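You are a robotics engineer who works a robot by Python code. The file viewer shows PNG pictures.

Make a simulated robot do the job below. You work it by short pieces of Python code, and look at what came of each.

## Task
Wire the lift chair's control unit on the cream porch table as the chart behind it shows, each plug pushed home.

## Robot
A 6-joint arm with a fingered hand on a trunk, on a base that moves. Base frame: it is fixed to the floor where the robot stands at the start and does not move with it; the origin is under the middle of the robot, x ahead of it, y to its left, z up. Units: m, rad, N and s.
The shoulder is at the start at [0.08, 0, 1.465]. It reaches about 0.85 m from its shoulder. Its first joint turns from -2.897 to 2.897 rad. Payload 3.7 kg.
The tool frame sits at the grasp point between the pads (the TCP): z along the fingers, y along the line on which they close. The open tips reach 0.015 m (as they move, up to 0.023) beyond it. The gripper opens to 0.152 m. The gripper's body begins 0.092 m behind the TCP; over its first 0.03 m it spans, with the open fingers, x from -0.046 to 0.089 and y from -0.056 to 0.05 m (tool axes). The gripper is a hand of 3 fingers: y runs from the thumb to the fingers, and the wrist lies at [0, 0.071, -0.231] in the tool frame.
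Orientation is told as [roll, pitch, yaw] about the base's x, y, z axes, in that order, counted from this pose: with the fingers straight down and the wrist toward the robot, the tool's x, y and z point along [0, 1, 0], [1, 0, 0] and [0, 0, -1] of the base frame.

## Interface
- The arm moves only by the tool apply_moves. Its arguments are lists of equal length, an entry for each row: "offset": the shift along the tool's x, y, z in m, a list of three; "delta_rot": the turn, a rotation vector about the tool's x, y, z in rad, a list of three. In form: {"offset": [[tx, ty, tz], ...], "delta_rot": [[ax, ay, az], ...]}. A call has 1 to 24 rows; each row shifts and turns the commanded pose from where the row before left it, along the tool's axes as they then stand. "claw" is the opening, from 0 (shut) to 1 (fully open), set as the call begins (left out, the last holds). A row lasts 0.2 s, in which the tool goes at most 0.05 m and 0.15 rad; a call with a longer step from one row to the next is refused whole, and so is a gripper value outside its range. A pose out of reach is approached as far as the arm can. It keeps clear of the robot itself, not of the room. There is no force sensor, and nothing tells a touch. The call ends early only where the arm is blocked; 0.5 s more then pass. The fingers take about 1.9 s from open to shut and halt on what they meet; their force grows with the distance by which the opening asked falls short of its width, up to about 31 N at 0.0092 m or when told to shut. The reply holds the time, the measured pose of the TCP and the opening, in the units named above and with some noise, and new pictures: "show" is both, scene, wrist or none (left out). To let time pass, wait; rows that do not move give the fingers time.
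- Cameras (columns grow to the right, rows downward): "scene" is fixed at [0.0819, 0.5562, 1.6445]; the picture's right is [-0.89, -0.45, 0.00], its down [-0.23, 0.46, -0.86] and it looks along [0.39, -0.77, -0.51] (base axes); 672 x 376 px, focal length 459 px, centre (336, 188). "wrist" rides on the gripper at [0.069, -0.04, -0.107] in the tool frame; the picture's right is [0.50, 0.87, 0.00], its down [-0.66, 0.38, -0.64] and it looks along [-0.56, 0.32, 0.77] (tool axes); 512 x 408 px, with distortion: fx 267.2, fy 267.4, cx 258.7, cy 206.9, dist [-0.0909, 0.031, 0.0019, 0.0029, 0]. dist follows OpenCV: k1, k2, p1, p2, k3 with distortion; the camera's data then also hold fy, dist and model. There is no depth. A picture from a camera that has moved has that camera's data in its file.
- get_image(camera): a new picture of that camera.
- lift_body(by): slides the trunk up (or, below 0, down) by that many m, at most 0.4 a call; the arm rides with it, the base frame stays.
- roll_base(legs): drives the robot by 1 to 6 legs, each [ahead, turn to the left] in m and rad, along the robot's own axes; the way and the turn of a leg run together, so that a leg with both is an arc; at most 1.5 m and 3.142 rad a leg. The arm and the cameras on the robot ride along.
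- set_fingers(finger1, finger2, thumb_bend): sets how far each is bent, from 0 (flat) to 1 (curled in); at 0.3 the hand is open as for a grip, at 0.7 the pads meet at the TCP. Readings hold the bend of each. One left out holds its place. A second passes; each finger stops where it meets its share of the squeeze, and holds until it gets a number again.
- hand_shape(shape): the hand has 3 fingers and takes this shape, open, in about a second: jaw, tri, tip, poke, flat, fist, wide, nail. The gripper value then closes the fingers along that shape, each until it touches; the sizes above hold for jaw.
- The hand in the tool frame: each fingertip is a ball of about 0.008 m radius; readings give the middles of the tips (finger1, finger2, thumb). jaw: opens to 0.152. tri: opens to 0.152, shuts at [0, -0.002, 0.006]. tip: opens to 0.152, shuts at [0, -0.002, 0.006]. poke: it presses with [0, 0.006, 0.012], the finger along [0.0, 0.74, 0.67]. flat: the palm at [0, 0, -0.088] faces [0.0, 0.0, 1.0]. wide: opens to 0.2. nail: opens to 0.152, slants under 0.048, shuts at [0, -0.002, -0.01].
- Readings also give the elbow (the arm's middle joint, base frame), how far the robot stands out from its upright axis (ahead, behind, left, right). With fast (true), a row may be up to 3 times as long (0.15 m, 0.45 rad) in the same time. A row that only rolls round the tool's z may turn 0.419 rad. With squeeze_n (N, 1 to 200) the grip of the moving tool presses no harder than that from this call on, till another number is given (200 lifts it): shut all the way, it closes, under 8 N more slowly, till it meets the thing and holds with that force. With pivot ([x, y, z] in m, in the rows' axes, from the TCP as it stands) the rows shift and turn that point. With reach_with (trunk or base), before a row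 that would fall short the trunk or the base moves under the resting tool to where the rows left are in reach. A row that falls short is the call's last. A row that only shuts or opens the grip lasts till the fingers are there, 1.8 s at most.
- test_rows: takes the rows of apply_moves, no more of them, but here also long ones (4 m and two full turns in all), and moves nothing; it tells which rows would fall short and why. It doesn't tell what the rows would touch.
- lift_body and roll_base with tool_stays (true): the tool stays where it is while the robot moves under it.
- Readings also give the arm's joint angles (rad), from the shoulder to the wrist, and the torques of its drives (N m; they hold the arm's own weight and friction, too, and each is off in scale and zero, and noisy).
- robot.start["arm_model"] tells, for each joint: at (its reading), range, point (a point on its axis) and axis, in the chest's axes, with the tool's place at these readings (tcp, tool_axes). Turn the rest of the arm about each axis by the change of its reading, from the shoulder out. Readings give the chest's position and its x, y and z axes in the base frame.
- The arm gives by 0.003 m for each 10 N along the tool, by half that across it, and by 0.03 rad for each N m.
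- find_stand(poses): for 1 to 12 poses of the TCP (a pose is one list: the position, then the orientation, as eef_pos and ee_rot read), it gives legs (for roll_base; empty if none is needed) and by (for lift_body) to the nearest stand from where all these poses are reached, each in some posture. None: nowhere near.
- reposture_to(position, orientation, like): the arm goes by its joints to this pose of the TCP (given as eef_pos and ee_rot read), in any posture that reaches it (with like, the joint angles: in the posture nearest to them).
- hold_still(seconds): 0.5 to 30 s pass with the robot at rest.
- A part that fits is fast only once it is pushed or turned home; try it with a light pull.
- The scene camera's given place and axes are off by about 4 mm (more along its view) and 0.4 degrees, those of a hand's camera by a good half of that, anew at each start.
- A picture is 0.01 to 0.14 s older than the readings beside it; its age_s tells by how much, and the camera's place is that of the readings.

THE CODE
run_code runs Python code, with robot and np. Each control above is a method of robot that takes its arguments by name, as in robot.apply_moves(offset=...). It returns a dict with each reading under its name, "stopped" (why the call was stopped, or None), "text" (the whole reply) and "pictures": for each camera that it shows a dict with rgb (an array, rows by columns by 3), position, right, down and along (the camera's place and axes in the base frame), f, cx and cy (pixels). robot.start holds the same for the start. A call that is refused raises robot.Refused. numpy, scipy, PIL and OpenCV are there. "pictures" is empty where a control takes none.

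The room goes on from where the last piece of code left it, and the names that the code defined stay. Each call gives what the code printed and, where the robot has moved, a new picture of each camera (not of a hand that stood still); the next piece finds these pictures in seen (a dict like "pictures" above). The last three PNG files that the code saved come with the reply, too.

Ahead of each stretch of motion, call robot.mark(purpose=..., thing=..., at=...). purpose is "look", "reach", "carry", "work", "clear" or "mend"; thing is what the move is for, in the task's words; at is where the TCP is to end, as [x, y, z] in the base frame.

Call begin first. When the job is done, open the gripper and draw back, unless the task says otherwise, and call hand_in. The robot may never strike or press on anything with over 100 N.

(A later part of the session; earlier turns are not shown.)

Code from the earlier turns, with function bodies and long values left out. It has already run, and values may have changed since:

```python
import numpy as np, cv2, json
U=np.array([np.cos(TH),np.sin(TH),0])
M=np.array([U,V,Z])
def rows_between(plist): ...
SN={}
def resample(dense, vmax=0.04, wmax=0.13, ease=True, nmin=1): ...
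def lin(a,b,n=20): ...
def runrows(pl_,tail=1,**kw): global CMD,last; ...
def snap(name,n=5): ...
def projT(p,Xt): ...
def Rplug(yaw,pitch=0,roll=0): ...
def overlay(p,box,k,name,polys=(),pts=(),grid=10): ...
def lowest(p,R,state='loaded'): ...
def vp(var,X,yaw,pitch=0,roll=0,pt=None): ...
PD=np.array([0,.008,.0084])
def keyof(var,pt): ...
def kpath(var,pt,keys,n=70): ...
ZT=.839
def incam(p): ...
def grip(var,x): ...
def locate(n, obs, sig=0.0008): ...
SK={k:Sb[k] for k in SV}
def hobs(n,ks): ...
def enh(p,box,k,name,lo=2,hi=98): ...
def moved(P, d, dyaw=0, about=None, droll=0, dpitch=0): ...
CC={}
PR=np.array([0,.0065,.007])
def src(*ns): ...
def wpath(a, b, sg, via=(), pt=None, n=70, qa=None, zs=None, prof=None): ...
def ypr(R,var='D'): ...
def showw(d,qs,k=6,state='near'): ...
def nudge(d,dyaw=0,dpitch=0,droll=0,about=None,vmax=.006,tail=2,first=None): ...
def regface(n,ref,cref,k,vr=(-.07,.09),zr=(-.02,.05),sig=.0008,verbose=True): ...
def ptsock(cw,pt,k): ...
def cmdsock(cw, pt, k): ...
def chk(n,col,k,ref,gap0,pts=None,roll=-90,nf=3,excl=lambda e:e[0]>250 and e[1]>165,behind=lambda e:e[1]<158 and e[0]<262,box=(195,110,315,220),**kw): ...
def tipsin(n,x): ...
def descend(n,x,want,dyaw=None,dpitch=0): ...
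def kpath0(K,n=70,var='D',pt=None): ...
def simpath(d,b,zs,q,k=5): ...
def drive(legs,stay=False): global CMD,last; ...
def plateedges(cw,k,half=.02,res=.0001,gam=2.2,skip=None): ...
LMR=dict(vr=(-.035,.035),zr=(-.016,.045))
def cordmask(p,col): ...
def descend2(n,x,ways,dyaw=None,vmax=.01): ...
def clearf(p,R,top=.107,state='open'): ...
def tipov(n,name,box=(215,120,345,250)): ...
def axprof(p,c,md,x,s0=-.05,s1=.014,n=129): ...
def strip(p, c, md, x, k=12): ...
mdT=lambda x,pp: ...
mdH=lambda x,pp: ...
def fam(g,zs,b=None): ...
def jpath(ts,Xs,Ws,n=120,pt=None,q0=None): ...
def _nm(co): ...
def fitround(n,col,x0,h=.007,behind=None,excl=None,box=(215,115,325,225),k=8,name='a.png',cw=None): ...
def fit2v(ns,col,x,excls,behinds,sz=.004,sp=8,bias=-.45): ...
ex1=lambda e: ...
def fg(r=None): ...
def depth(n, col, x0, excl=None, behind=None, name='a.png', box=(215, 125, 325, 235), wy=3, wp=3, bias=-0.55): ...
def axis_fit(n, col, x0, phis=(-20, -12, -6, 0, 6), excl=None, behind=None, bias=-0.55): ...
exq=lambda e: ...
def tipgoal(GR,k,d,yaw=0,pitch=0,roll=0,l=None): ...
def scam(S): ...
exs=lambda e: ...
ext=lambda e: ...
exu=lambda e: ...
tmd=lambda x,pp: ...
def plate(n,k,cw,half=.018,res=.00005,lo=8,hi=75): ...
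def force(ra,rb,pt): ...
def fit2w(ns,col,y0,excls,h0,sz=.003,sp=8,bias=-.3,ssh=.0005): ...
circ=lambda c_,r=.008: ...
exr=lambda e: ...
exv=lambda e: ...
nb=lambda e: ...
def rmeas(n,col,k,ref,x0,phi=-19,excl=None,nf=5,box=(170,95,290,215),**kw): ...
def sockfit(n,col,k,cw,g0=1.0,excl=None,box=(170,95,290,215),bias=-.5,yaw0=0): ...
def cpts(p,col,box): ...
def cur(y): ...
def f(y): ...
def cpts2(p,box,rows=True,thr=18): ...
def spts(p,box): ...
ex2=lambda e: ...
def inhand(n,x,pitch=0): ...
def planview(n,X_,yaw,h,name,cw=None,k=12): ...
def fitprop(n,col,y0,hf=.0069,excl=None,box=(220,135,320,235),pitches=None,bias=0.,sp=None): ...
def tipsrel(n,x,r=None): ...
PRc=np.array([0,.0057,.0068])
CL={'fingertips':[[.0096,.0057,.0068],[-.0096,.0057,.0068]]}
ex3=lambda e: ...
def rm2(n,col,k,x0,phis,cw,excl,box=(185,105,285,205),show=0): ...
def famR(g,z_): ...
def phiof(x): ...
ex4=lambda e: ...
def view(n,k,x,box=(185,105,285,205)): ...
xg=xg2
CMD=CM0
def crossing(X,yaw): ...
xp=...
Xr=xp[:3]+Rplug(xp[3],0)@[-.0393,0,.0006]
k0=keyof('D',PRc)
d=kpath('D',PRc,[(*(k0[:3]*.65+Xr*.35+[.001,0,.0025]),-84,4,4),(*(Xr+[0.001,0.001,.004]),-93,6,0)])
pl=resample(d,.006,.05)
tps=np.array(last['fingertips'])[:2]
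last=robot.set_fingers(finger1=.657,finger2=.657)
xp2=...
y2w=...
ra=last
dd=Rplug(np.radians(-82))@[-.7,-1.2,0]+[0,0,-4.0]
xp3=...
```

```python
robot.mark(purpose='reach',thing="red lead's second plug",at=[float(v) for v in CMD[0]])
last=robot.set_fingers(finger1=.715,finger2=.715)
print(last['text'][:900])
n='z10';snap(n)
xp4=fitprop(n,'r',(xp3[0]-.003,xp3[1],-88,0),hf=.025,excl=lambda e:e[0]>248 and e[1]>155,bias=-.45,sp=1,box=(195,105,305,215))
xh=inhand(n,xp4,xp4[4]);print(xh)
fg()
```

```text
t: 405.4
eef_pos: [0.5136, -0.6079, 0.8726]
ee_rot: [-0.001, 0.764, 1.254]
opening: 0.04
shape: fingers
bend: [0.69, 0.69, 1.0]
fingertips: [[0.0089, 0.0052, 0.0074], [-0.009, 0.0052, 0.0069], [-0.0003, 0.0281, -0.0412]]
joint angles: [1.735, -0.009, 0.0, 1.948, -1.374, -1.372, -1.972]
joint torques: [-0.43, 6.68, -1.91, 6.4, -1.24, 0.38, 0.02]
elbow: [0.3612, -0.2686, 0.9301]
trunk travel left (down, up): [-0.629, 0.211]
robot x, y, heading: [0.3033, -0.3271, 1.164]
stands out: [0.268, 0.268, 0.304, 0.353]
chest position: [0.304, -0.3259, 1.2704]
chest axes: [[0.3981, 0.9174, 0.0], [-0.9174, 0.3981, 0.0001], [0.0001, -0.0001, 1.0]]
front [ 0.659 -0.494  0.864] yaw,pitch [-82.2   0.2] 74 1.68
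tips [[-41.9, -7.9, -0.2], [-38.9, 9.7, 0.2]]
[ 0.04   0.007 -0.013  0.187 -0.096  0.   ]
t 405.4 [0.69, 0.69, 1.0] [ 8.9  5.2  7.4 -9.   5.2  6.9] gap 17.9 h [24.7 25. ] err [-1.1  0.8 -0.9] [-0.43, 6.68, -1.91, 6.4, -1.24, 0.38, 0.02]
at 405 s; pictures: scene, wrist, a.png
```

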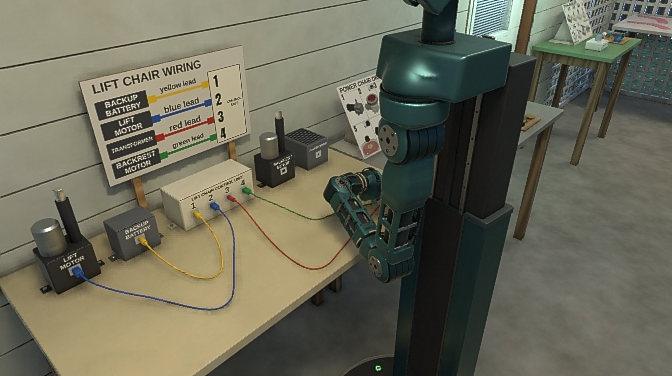

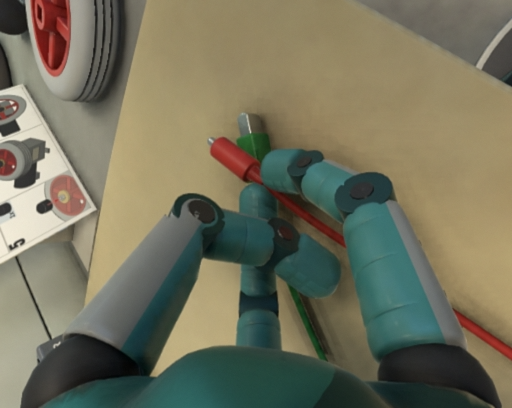

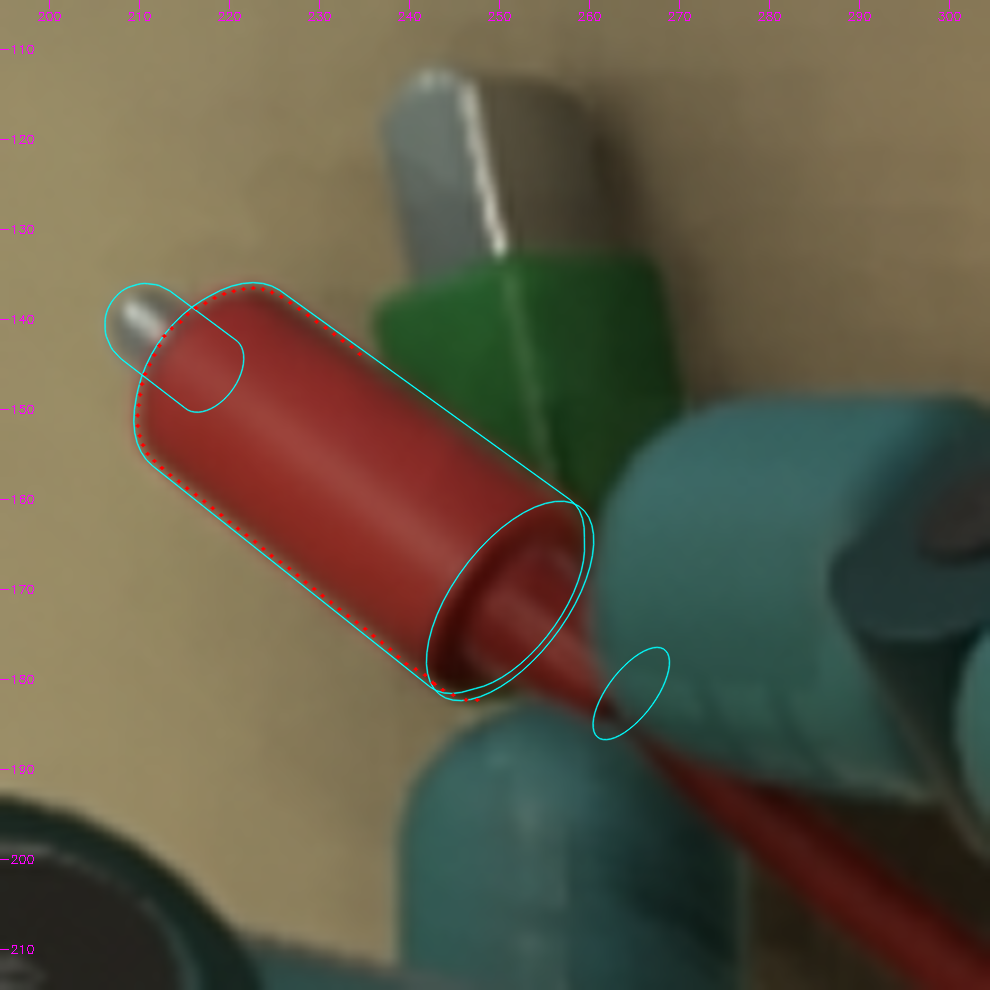

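```python
for k in list(SN)[-32:]:
    r=SN[k]['r'];t_=np.array(r['fingertips']);print(k,r['t'],r['bend'],round(np.linalg.norm(t_[0]-t_[1])*1e3,1),np.round(t_[:2].ravel()*1e3,1))
c_=incam(SN['z10']);print(phiof(xh))
o_,c_,md_,E_=axis_fit('z10','r',xh,phis=(-40,-38,-36,-34,-32),excl=lambda e:e[0]>246 and e[1]>153,behind=nb,bias=-.45)
```

```text
w4 354.4 [0.68, 0.69, 1.0] 15.9 [ 7.9  5.2  6.3 -8.   5.4  7.3]
w5 356.5 [0.7, 0.7, 1.0] 14.4 [ 7.7  3.6  6.4 -6.6  4.9  5.7]
w6 357.6 [0.7, 0.7, 1.0] 15.9 [ 8.8  4.6  6.1 -7.   3.9  5. ]
w7 358.9 [0.7, 0.69, 1.0] 14.8 [ 6.9  3.   5.7 -7.8  4.8  5.7]
x0 364.4 [0.63, 0.63, 1.0] 36.3 [ 17.3  11.2   7.  -19.   11.5   6. ]
x1 365.6 [0.63, 0.63, 1.0] 36.3 [ 17.3  11.2   7.  -19.   11.5   6. ]
x2 367.3 [0.66, 0.66, 1.0] 27.3 [ 12.8   7.9   6.7 -14.5   7.7   7.4]
x3 368.2 [0.66, 0.65, 1.0] 24.9 [ 11.7   6.8   8.2 -13.2   7.6   7.9]
x4 370.2 [0.66, 0.65, 1.0] 27.7 [ 13.3   7.2   7.8 -14.4   7.1   8.3]
x5 371.6 [0.66, 0.65, 1.0] 26.5 [ 12.1   7.4   8.2 -14.4   7.1   8.3]
x6 373.3 [0.63, 0.63, 1.0] 35.7 [ 17.9  10.4   8.2 -17.8  10.3   7.4]
x7 375.7 [0.65, 0.65, 1.0] 30.0 [ 15.5   9.    5.7 -14.5   9.3   5. ]
x8 376.4 [0.65, 0.65, 1.0] 30.0 [ 15.5   9.    5.7 -14.5   9.3   5. ]
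x9 377.6 [0.69, 0.69, 1.0] 17.7 [ 8.7  5.2  6.7 -9.   4.5  7.2]
y0 381.6 [0.69, 0.69, 1.0] 17.7 [ 8.7  5.2  6.7 -9.   4.5  7.2]
y1 382.6 [0.69, 0.69, 1.0] 17.7 [ 8.7  5.2  6.7 -9.   4.5  7.2]
y2 383.9 [0.69, 0.69, 1.0] 17.7 [ 8.7  5.2  6.7 -9.   4.5  7.2]
y3 385.1 [0.69, 0.69, 1.0] 17.9 [ 8.7  5.2  6.7 -9.2  4.7  6.2]
y4 386.9 [0.69, 0.7, 1.0] 16.5 [ 8.4  5.4  7.  -8.1  6.1  6. ]
y5 388.3 [0.7, 0.7, 1.0] 13.4 [ 6.8  3.7  5.8 -6.6  3.9  5.7]
y6 389.6 [0.63, 0.63, 1.0] 37.0 [ 18.7  10.9   6.  -18.3  11.2   6. ]
z0 393.3 [0.63, 0.63, 1.0] 37.0 [ 18.7  10.9   6.  -18.3  11.2   6. ]
z1 394.8 [0.63, 0.63, 1.0] 35.5 [ 17.8  10.6   5.9 -17.7  10.4   6. ]
z2 396.1 [0.66, 0.65, 1.0] 26.4 [ 11.6   7.1   8.5 -14.6   9.9   6.8]
z3 398.1 [0.68, 0.64, 1.0] 27.1 [ 10.5   5.7   7.6 -16.3  10.    8.1]
z4 398.9 [0.72, 0.61, 1.0] 25.4 [  3.8   2.5   3.6 -19.5  11.2   8.6]
z5 398.9 [0.72, 0.61, 1.0] 25.4 [  3.8   2.5   3.6 -19.5  11.2   8.6]
z6 399.4 [0.72, 0.61, 1.0] 25.4 [  3.8   2.5   3.6 -19.5  11.2   8.6]
z7 400.6 [0.64, 0.6, 1.0] 41.2 [ 17.9   9.5   6.  -23.2  12.9   6. ]
z8 403.4 [0.65, 0.65, 1.0] 32.5 [ 16.6   8.8   6.1 -15.9   9.1   5.4]
z9 404.1 [0.65, 0.65, 1.0] 32.5 [ 16.6   8.8   6.1 -15.9   9.1   5.4]
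z10 405.4 [0.69, 0.69, 1.0] 17.9 [ 8.9  5.2  7.4 -9.   5.2  6.9]
-37.74917967644254
-40 cost 2.23 front [ 41.4   8.1 -15.1] tip [ 50.6   9.9 -16.4] yaw,pitch [11.3 -7.7] skew -10.0 tips [[-43.9, -8.7, 0.2], [-40.8, 9.0, 1.0]] pin shows 2.7
-38 cost 1.1 front [ 41.    7.5 -14.1] tip [ 50.2   9.2 -15.1] yaw,pitch [10.5 -5.8] skew -9.3 tips [[-43.1, -8.8, 0.7], [-40.2, 8.9, 1.4]] pin shows 3.1
-36 cost 0.55 front [ 40.5   6.9 -13.1] tip [ 49.7   8.5 -13.8] yaw,pitch [ 9.7 -3.9] skew -8.6 tips [[-42.3, -8.9, 1.2], [-39.6, 8.8, 1.8]] pin shows 3.5
-34 cost 0.53 front [ 40.    6.4 -12.1] tip [ 49.3   7.8 -12.5] yaw,pitch [ 8.9 -2.1] skew -7.9 tips [[-41.5, -8.9, 1.6], [-39.1, 8.8, 2.1]] pin shows 3.9
-32 cost 0.98 front [ 39.5   5.8 -11.1] tip [ 48.8   7.1 -11.2] yaw,pitch [ 8.1 -0.2] skew -7.1 tips [[-40.8, -9.0, 1.9], [-38.5, 8.7, 2.3]] pin shows 4.3
at 405 s; pictures: none, as the robot has not moved
```

```python
xh=o_[-36].copy();GR=grip('D',xh)
for roll in(-25,-15,-5):
  for yaw,pitch in((0,0),(-3,0),(-3,2),(-6,2)):
    g=tipgoal(GR,'TR',(-12,0,1),yaw=yaw,pitch=pitch,roll=roll)
    print(roll,yaw,pitch,ypr(g[1]),fam(g,1.27),{k:round(v*1e3) for k,v in lowest(g[0],g[1],'near').items()})
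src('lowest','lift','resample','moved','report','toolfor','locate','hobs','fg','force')
```

```text
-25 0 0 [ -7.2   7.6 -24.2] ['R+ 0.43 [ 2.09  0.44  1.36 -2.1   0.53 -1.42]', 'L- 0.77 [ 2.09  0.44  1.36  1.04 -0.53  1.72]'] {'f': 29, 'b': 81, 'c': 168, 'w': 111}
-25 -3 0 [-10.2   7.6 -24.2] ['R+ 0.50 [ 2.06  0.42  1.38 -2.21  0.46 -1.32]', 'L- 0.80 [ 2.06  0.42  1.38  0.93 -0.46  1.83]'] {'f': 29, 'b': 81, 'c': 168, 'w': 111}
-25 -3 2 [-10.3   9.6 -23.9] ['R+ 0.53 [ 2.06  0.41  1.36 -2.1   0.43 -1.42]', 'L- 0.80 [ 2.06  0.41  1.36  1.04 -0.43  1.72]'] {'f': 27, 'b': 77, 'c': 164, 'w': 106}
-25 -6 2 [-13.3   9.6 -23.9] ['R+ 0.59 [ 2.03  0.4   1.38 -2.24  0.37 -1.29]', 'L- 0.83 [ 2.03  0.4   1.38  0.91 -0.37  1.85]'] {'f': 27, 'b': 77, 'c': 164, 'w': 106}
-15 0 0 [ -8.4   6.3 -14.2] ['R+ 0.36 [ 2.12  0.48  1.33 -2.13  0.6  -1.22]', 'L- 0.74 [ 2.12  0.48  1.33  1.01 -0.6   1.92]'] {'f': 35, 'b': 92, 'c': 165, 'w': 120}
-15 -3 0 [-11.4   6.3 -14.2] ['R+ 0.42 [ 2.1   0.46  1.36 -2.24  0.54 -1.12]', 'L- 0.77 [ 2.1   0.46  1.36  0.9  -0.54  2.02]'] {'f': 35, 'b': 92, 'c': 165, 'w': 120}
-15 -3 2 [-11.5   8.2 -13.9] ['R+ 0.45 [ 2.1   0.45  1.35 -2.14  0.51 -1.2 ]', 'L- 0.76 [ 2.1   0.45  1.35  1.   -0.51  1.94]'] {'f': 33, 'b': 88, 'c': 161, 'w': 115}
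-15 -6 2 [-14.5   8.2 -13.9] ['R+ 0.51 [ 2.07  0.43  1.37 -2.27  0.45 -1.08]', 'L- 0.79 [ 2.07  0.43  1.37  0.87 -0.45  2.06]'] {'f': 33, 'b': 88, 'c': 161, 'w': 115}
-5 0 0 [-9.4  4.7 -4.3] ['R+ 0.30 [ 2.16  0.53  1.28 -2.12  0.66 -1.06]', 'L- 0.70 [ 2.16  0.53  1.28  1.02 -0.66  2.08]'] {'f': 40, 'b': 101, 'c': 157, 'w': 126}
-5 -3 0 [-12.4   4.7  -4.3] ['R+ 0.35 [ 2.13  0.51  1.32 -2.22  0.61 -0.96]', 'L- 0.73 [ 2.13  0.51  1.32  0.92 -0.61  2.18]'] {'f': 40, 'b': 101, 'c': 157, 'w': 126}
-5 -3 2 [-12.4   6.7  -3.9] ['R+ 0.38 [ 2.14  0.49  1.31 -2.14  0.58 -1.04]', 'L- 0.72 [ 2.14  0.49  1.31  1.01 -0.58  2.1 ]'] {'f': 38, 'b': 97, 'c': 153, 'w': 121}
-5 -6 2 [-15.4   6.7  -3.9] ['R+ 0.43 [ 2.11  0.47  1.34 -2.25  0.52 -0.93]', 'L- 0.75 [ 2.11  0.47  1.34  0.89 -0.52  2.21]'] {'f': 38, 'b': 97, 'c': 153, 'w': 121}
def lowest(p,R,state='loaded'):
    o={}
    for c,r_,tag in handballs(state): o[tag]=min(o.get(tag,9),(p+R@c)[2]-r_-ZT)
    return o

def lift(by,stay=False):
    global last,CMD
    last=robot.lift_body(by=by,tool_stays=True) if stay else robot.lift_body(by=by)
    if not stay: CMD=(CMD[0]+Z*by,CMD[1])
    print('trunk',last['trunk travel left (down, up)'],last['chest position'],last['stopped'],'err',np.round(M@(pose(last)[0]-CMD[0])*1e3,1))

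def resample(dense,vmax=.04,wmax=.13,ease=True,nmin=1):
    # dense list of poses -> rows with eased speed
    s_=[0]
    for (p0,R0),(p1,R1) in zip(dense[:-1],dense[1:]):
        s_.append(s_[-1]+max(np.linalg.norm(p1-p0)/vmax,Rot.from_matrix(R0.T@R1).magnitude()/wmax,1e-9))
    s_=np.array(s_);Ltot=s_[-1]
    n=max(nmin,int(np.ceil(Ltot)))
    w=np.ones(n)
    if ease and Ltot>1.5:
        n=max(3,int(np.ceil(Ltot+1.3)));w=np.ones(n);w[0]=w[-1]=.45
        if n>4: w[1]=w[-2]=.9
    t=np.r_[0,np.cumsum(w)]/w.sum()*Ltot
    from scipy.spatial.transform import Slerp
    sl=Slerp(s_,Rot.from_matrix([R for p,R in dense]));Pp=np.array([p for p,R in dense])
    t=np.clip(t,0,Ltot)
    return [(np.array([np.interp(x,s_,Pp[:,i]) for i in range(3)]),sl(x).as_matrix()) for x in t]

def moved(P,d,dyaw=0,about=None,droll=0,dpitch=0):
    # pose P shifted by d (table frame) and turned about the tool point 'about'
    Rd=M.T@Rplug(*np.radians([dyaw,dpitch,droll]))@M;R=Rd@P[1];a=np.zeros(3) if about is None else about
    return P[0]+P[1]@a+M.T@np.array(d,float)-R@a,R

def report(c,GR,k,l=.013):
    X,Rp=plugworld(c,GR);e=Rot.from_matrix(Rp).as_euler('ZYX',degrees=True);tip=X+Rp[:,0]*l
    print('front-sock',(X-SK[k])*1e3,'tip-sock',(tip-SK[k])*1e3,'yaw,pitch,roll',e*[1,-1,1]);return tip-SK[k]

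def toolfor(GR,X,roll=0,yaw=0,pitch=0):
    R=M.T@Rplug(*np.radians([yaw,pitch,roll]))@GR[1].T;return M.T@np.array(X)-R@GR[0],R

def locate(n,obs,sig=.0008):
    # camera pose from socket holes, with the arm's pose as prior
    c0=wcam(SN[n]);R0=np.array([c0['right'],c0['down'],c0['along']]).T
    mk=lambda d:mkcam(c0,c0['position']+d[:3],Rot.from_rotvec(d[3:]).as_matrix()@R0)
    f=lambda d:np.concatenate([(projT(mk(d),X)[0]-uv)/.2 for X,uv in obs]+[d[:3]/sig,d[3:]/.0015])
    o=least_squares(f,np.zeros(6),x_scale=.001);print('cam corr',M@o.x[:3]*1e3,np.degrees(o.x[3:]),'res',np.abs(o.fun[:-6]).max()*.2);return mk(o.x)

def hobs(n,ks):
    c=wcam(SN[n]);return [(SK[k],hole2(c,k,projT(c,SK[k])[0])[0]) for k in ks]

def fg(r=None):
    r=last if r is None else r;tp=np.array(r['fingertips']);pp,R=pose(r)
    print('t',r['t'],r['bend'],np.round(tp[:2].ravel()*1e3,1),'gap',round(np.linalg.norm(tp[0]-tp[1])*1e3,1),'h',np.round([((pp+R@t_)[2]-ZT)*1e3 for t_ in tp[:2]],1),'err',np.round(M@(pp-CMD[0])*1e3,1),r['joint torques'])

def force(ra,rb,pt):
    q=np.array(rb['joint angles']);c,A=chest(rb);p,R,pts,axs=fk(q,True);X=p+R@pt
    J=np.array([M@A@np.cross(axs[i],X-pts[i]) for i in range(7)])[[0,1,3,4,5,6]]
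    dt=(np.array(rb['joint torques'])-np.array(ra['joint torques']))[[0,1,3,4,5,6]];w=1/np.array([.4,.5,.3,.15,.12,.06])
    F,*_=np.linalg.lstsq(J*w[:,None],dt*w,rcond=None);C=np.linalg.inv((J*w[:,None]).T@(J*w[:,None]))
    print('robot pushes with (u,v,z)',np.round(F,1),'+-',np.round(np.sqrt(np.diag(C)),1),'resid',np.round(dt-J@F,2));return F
at 405 s; pictures: none, as the robot has not moved
```

```python
g=tipgoal(GR,'TR',(-13,0,1),yaw=-1,pitch=0,roll=-20)
P0=M@(CMD[0]+CMD[1]@PD);P1=M@(g[0]+g[1]@PD);print(P0,P1)
up=moved(CMD,(0,0,.022))
d_,qs_=wpath(up,g,+1,via=[(0.69,-0.525,0.915),(0.80,-0.51,0.925),(0.90,-0.508,0.905)])
showw(d_,qs_)
for (p,R) in d_[::6]+[d_[-1]]:
    X=M@(p+R@GR[0]);a_=M@R@GR[1][:,0];print(np.round(X,3),np.round(a_,2))
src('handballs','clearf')
```

```text
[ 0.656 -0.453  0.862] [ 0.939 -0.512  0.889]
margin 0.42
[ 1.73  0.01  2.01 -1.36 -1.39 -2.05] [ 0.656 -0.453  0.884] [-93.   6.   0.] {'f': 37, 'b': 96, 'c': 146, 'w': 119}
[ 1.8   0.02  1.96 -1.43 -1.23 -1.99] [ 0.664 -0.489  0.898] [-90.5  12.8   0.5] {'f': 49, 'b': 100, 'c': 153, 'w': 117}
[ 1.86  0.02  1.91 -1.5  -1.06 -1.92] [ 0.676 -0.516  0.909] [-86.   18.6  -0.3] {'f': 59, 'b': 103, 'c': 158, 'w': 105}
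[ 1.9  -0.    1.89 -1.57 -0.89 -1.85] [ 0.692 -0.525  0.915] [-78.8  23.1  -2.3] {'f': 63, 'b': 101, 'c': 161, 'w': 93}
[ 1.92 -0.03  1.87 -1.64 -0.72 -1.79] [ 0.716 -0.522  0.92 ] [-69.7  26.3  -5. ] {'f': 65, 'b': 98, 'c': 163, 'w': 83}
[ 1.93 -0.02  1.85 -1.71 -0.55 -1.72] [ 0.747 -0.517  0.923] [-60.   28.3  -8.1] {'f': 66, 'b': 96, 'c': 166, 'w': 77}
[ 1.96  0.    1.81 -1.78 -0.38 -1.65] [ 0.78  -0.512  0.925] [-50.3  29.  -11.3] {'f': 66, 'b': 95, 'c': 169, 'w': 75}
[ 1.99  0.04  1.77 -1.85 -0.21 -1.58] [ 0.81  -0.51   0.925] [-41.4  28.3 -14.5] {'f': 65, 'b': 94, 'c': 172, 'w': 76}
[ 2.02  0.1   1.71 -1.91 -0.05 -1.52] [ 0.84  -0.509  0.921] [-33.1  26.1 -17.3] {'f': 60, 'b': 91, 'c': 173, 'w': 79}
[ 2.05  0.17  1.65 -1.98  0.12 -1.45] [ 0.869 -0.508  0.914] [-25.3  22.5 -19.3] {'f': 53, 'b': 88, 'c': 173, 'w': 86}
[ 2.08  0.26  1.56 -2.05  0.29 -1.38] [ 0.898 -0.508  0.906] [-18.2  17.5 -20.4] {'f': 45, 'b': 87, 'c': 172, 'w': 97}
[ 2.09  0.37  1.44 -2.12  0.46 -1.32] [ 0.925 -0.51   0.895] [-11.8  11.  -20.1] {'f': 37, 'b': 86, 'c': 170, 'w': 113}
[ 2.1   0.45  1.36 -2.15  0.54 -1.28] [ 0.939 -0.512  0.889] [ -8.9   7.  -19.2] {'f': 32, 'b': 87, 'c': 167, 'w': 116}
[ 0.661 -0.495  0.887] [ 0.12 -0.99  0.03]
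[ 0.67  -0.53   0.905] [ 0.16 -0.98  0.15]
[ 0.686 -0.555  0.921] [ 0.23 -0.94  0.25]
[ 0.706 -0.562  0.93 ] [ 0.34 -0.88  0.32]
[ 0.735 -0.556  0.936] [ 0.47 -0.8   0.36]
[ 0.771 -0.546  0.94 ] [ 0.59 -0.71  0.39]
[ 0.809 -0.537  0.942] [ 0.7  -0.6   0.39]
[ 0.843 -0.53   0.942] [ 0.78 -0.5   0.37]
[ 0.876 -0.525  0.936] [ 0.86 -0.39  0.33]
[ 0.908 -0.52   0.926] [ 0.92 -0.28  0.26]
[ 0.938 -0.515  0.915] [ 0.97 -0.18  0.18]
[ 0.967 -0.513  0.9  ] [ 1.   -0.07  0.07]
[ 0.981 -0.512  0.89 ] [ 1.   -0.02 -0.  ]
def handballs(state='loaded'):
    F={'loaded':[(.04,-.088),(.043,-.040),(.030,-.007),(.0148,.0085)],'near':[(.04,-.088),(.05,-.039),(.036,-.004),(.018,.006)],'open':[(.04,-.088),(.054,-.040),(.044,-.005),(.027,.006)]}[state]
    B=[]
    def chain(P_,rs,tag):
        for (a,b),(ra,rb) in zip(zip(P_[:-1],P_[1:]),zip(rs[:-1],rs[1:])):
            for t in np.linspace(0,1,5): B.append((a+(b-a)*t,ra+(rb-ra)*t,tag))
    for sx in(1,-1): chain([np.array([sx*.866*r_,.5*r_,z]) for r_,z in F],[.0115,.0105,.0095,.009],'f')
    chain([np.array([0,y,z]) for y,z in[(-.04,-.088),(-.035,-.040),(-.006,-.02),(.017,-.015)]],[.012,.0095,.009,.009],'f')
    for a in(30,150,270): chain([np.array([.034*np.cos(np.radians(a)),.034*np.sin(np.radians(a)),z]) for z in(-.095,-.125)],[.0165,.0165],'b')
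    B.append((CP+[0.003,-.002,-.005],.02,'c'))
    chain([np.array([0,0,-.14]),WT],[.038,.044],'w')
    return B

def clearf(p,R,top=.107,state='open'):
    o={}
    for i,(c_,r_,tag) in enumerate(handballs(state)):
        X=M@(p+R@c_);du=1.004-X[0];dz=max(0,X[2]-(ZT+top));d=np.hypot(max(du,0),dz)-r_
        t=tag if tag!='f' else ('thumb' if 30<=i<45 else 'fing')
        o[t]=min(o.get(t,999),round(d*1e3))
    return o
at 405 s; pictures: none, as the robot has not moved
```

```python
g=tipgoal(GR,'TR',(-13,0,1),yaw=-1,pitch=0,roll=-20)
up=moved(CMD,(0.001,0,.018))
d_,qs_=wpath(up,g,+1,via=[(0.69,-0.475,0.908),(0.79,-0.503,0.92),(0.89,-0.511,0.904)])
showw(d_,qs_,10)
pl=resample(lin(CMD,up,6)[:-1]+d_,.026,.10)
o,ro=rows_between(pl);print(len(o));print(robot.test_rows(offset=o[:24],delta_rot=ro[:24])['text'][:400])
robot.mark(purpose='carry',thing="red lead's plug to the TRANSFORMER socket",at=[float(v) for v in g[0]])
runrows(pl,tail=2);fg()
n='a0';snap(n)
CC[n]=locate(n,hobs(n,('TR',)))
view(n,'TR',xh)
```

```text
margin 0.42
[ 1.73  0.01  1.99 -1.37 -1.39 -2.04] [ 0.657 -0.453  0.88 ] [-93.   6.   0.] {'f': 33, 'b': 92, 'c': 142, 'w': 115}
[ 1.75 -0.04  1.99 -1.48 -1.11 -1.93] [ 0.687 -0.473  0.907] [-82.5  17.1   1.2] {'f': 57, 'b': 103, 'c': 156, 'w': 109}
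[ 1.81 -0.04  1.91 -1.6  -0.83 -1.82] [ 0.725 -0.488  0.915] [-70.2  24.3  -2.7] {'f': 62, 'b': 98, 'c': 159, 'w': 87}
[ 1.88 -0.01  1.82 -1.71 -0.55 -1.71] [ 0.77  -0.5    0.919] [-56.9  28.   -7.9] {'f': 63, 'b': 94, 'c': 163, 'w': 75}
[ 1.96  0.05  1.75 -1.82 -0.27 -1.6 ] [ 0.813 -0.506  0.919] [-43.2  27.9 -13.3] {'f': 60, 'b': 89, 'c': 166, 'w': 72}
[ 2.03  0.14  1.65 -1.94  0.01 -1.49] [ 0.857 -0.51   0.911] [-30.1  24.1 -17.8] {'f': 51, 'b': 85, 'c': 167, 'w': 78}
[ 2.08  0.27  1.54 -2.05  0.29 -1.38] [ 0.901 -0.511  0.901] [-18.3  16.9 -20. ] {'f': 41, 'b': 84, 'c': 169, 'w': 96}
[ 2.1   0.45  1.36 -2.15  0.54 -1.28] [ 0.939 -0.512  0.889] [ -8.9   7.  -19.2] {'f': 32, 'b': 87, 'c': 167, 'w': 116}
19
every row is in reach
fingertips at the last pose, as now bent (base frame): [[0.769, -0.748, 0.895], [0.776, -0.733, 0.889], [0.729, -0.713, 0.909]]
t 409.8 err mm(uvz) [1.  0.6 0.1] rot deg [-0.13 -0.07  0.17] q [2.098, 0.449, 0.0, 1.363, -2.157, 0.546, -1.283]
t 409.8 [0.69, 0.69, 1.0] [ 8.9  5.2  7.4 -7.7  5.7  7. ] gap 16.6 h [55.6 50.1] err [1.  0.6 0.1] [-0.87, 13.74, -1.89, 7.56, 0.07, -0.8, -0.06]
cam corr [-0.03  -1.095 -0.17 ] [-0.027  0.012 -0.026] res 0.033826304157571485
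front-sock [-21.623  -0.965   0.661] tip-sock [-12.224  -1.112   0.667] yaw,pitch,roll [ -0.892   0.038 -20.188]
t 409.8 [0.69, 0.69, 1.0] [ 8.9  5.2  7.4 -7.7  5.7  7. ] gap 16.6 h [55.6 50.1] err [1.  0.6 0.1] [-0.87, 13.74, -1.89, 7.56, 0.07, -0.8, -0.06]
at 410 s; pictures: scene, wrist, a.png, c.png
```

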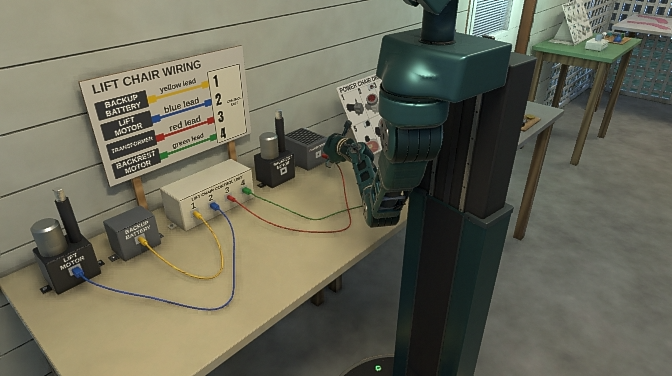

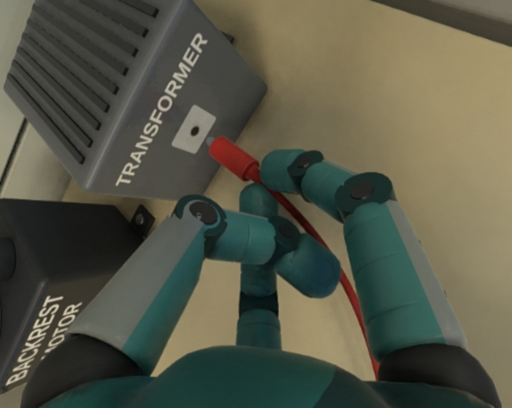

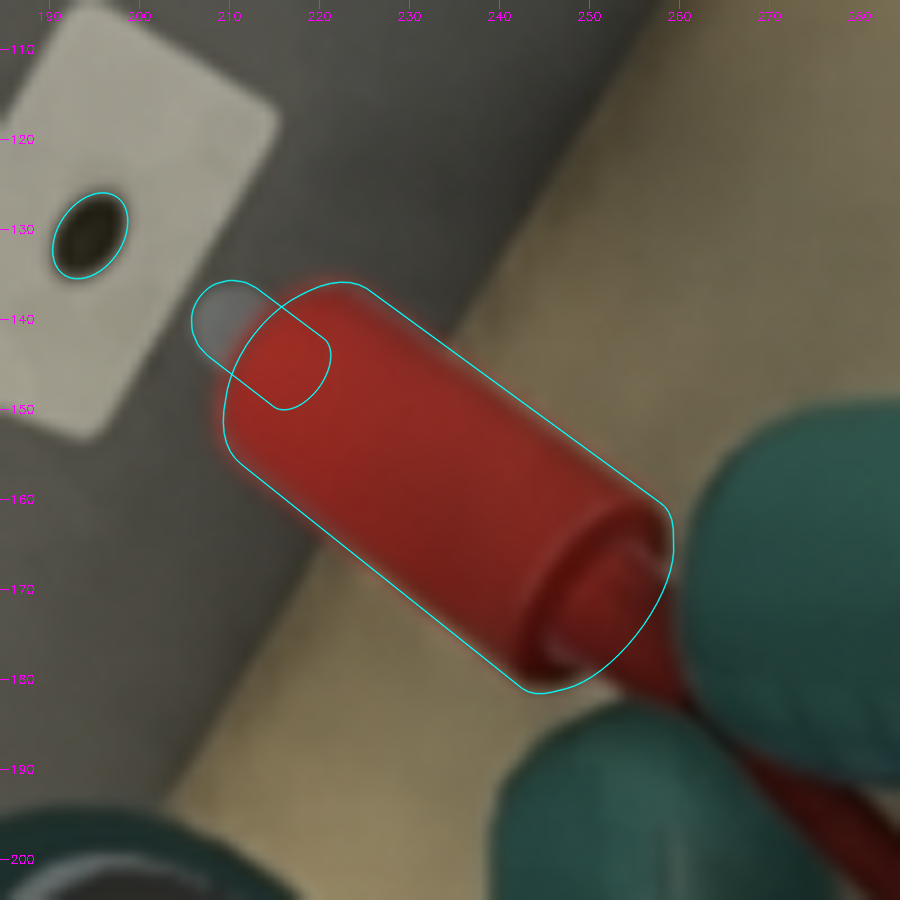

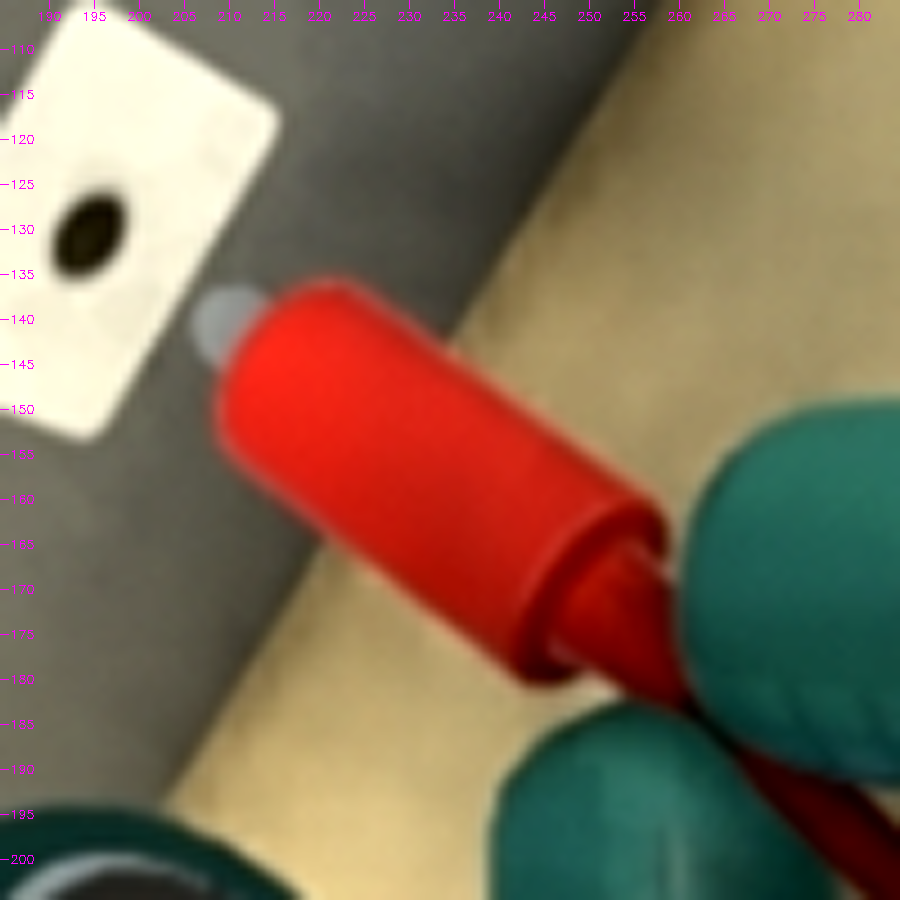

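```python
n='a0'
o2=rm2(n,'r','TR',xh,(-37,-36,-35,-34),CC[n],ex4,show=1)
print(LMR)
cw=CC[n]
# plate outline check
for h in(.013,):
    pp=SK['TR']+np.array([[0,-h,-h],[0,h,-h],[0,h,h],[0,-h,h]])
overlay(SN[n],(160,95,230,165),12,'b.png',[projT(cw,pp)],[])
print(M@cw['position']-SK['TR'])
```

```text
-37 cost 3.31 front [ 41.2   7.7 -13.9] tip [ 50.4   9.6 -14.6] yaw,pitch [11.2 -4.2] skew -9.0 tips [[-43.5, -8.4, 1.6], [-40.9, 8.0, 1.8]] pin shows 3.3
-36 cost 3.74 front [ 41.    7.5 -13.4] tip [ 50.2   9.3 -13.9] yaw,pitch [10.9 -3.3] skew -8.6 tips [[-43.1, -8.5, 1.9], [-40.6, 8.0, 2.1]] pin shows 3.5
-35 cost 4.33 front [ 40.8   7.2 -12.9] tip [ 50.    8.9 -13.3] yaw,pitch [10.5 -2.3] skew -8.3 tips [[-42.7, -8.5, 2.2], [-40.3, 7.9, 2.3]] pin shows 3.7
-34 cost 5.04 front [ 40.6   6.9 -12.4] tip [ 49.8   8.6 -12.6] yaw,pitch [10.1 -1.4] skew -7.9 tips [[-42.3, -8.5, 2.4], [-40.0, 7.9, 2.4]] pin shows 3.9
-37 front-sock [-20.697  -0.586  -0.194] tip-sock [-11.298  -0.524  -0.318] yaw,pitch,roll [  0.376  -0.756 -20.285]
-36 front-sock [-20.967  -0.626   0.293] tip-sock [-11.567  -0.563   0.337] yaw,pitch,roll [  0.387   0.267 -20.262]
-35 front-sock [-21.266  -0.671   0.813] tip-sock [-11.869  -0.607   1.025] yaw,pitch,roll [  0.392   1.292 -20.245]
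-34 front-sock [-21.593  -0.722   1.361] tip-sock [-12.201  -0.659   1.741] yaw,pitch,roll [  0.382   2.317 -20.233]
sin tilt 0.523
t 409.8 [0.69, 0.69, 1.0] [ 8.9  5.2  7.4 -7.7  5.7  7. ] gap 16.6 h [55.6 50.1] err [1.  0.6 0.1] [-0.87, 13.74, -1.89, 7.56, 0.07, -0.8, -0.06]
{'vr': (-0.035, 0.035), 'zr': (-0.016, 0.045)}
[-0.117 -0.017  0.13 ]
at 410 s; pictures: a.png, c.png, b.png
```

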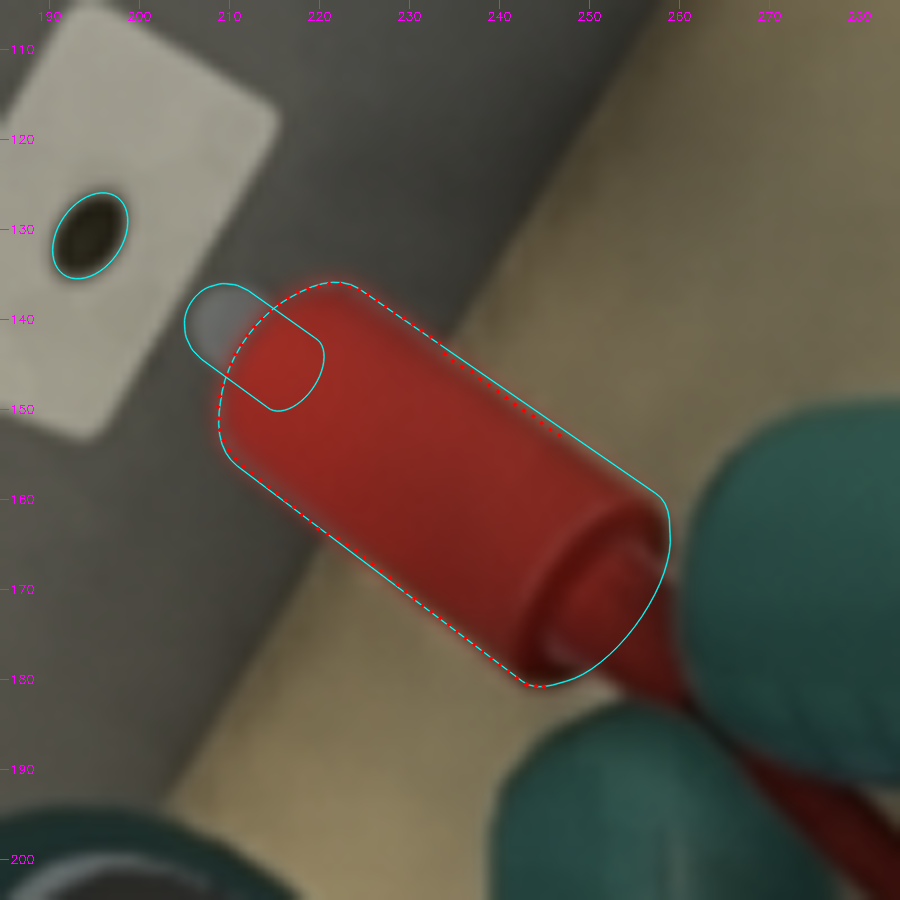

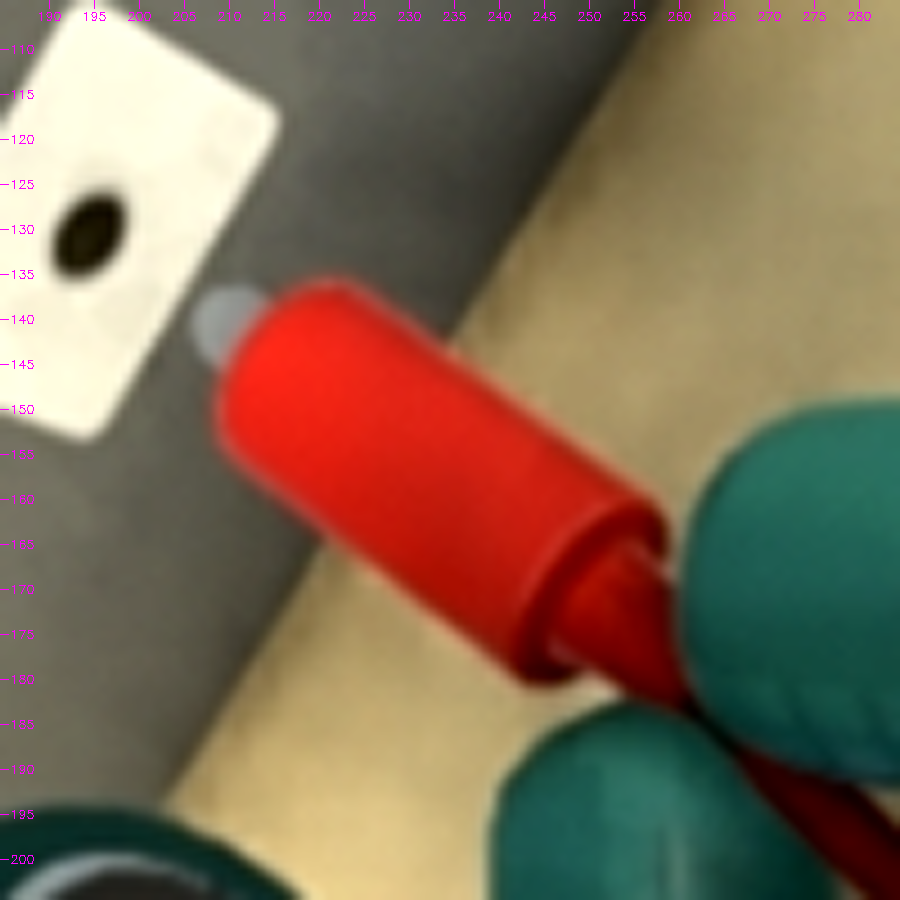

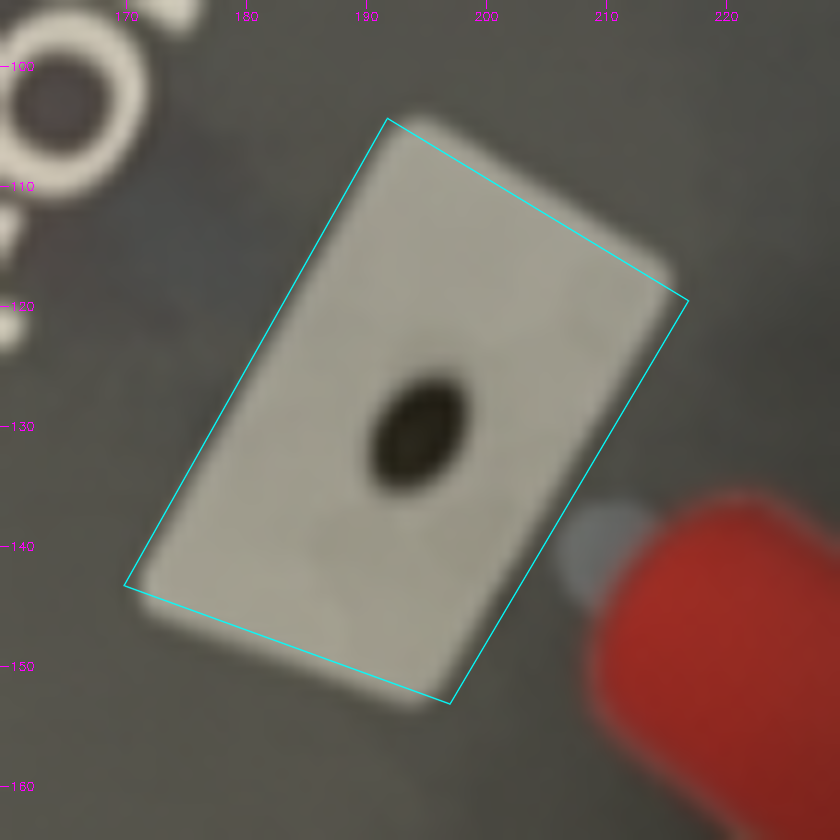

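```python
xh=o2[-36].copy();GR=grip('D',xh)
robot.mark(purpose='work',thing="push the red plug into the TRANSFORMER socket",at=[float(v) for v in CMD[0]+U*.03])
nudge((10,.5,-.1),first=(4,.5,-.1),vmax=.005)
n='a1';snap(n)
CC[n]=regface(n,'a0',CC['a0'],'TR',**LMR)
view(n,'TR',xh,box=(175,100,275,200))
```

```text
t 410.9 err mm(uvz) [ 1.4 -2.4 -0.1] rot deg [-0.25 -0.15  0.11] q [2.087, 0.475, 0.0, 1.318, -2.142, 0.525, -1.306]
reg corr [ 0.13   0.493 -0.159] [-0.003  0.028 -0.   ] 2596 rms 0.57
front-sock [-11.337  -1.396   0.654] tip-sock [-1.938 -1.328  0.7  ] yaw,pitch,roll [  0.414   0.284 -20.315]
t 410.9 [0.69, 0.69, 1.0] [ 8.9  5.2  7.4 -7.7  5.7  7. ] gap 16.6 h [55.3 49.8] err [ 1.4 -2.4 -0.1] [-0.15, 14.14, -1.92, 7.37, 0.19, -0.74, -0.11]
at 411 s; pictures: scene, wrist, a.png, c.png
```

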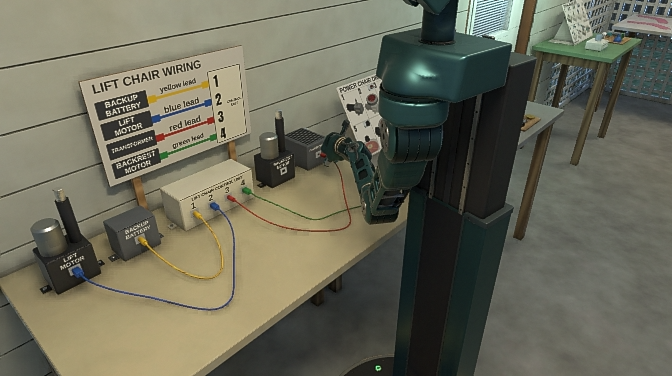

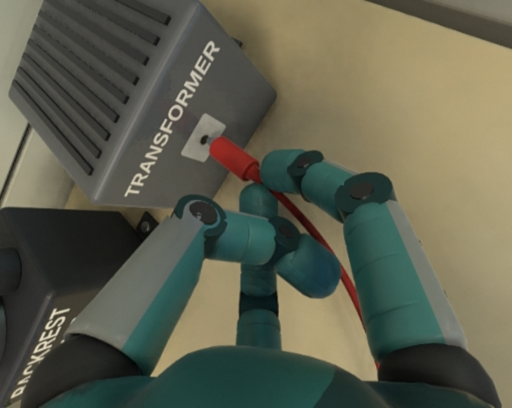

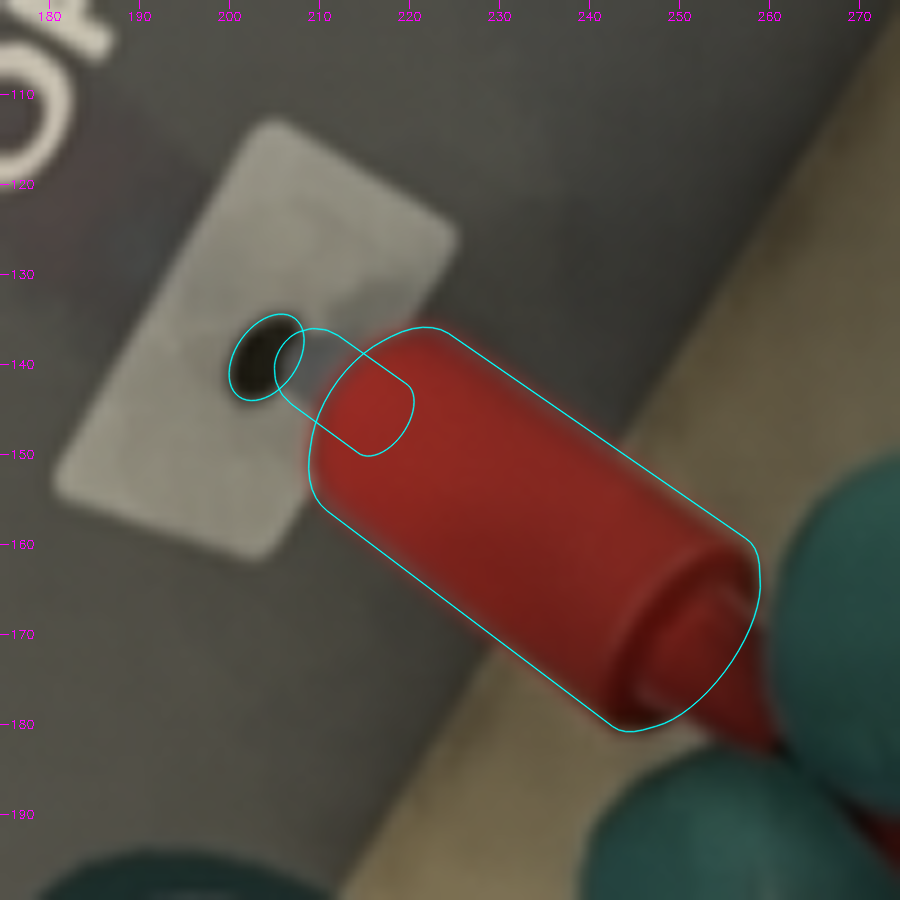

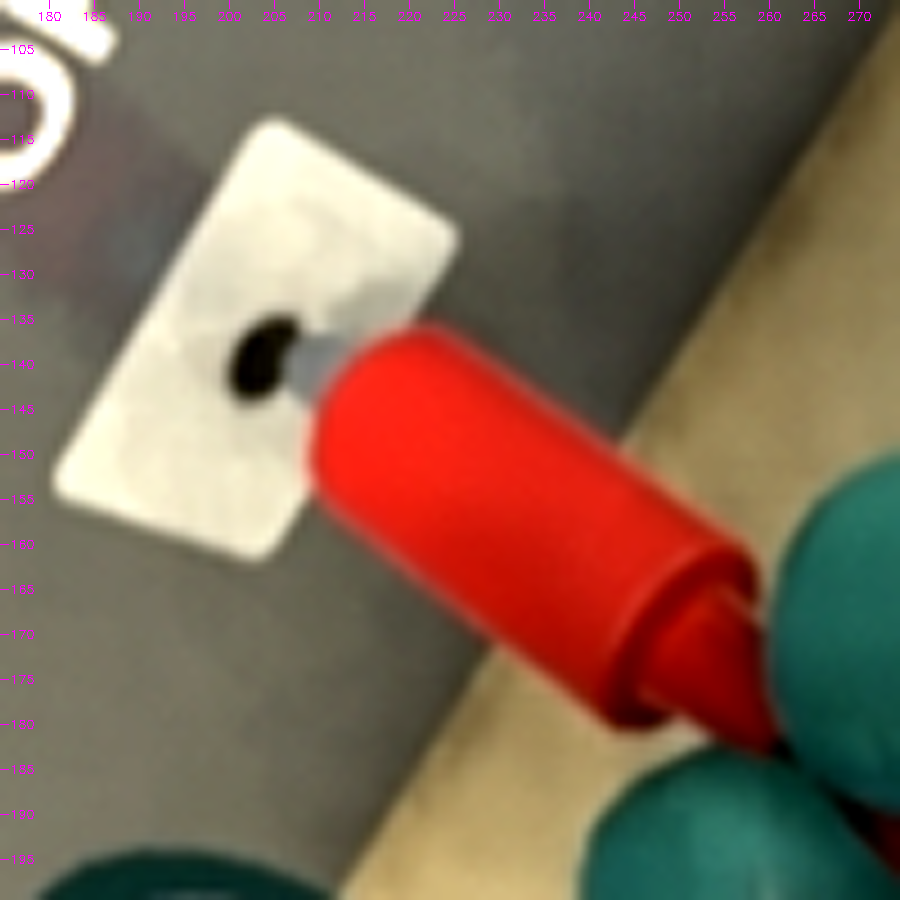

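```python
r_free=last
nudge((3.5,1.2,-.4),first=(.3,1.2,-.4),vmax=.0015)
n='a2';snap(n)
CC[n]=regface(n,'a0',CC['a0'],'TR',**LMR)
view(n,'TR',xh,box=(175,100,275,200));force(r_free,last,GR[0])
```

```text
t 412.0 err mm(uvz) [-0.3 -1.3  1.9] rot deg [-0.25 -0.15  0.11] q [2.08, 0.482, 0.0, 1.306, -2.138, 0.518, -1.309]
reg corr [ 0.611 -1.16  -1.917] [ 0.012  0.041 -0.04 ] 4983 rms 0.72
front-sock [-8.294 -0.716  0.054] tip-sock [ 1.105 -0.658  0.102] yaw,pitch,roll [  0.354   0.295 -20.366]
t 412.0 [0.69, 0.69, 1.0] [ 8.9  5.2  7.4 -7.7  5.7  7. ] gap 16.6 h [56.9 51.4] err [-0.3 -1.3  1.9] [-0.48, 13.84, -1.97, 7.58, 0.1, -0.69, -0.07]
robot pushes with (u,v,z) [-0.8  0.6  0.3] +- [1.8 0.8 0.8] resid [-0.25 -0.17  0.13 -0.13 -0.03  0.01]
at 412 s; pictures: scene, wrist, a.png, c.png
```

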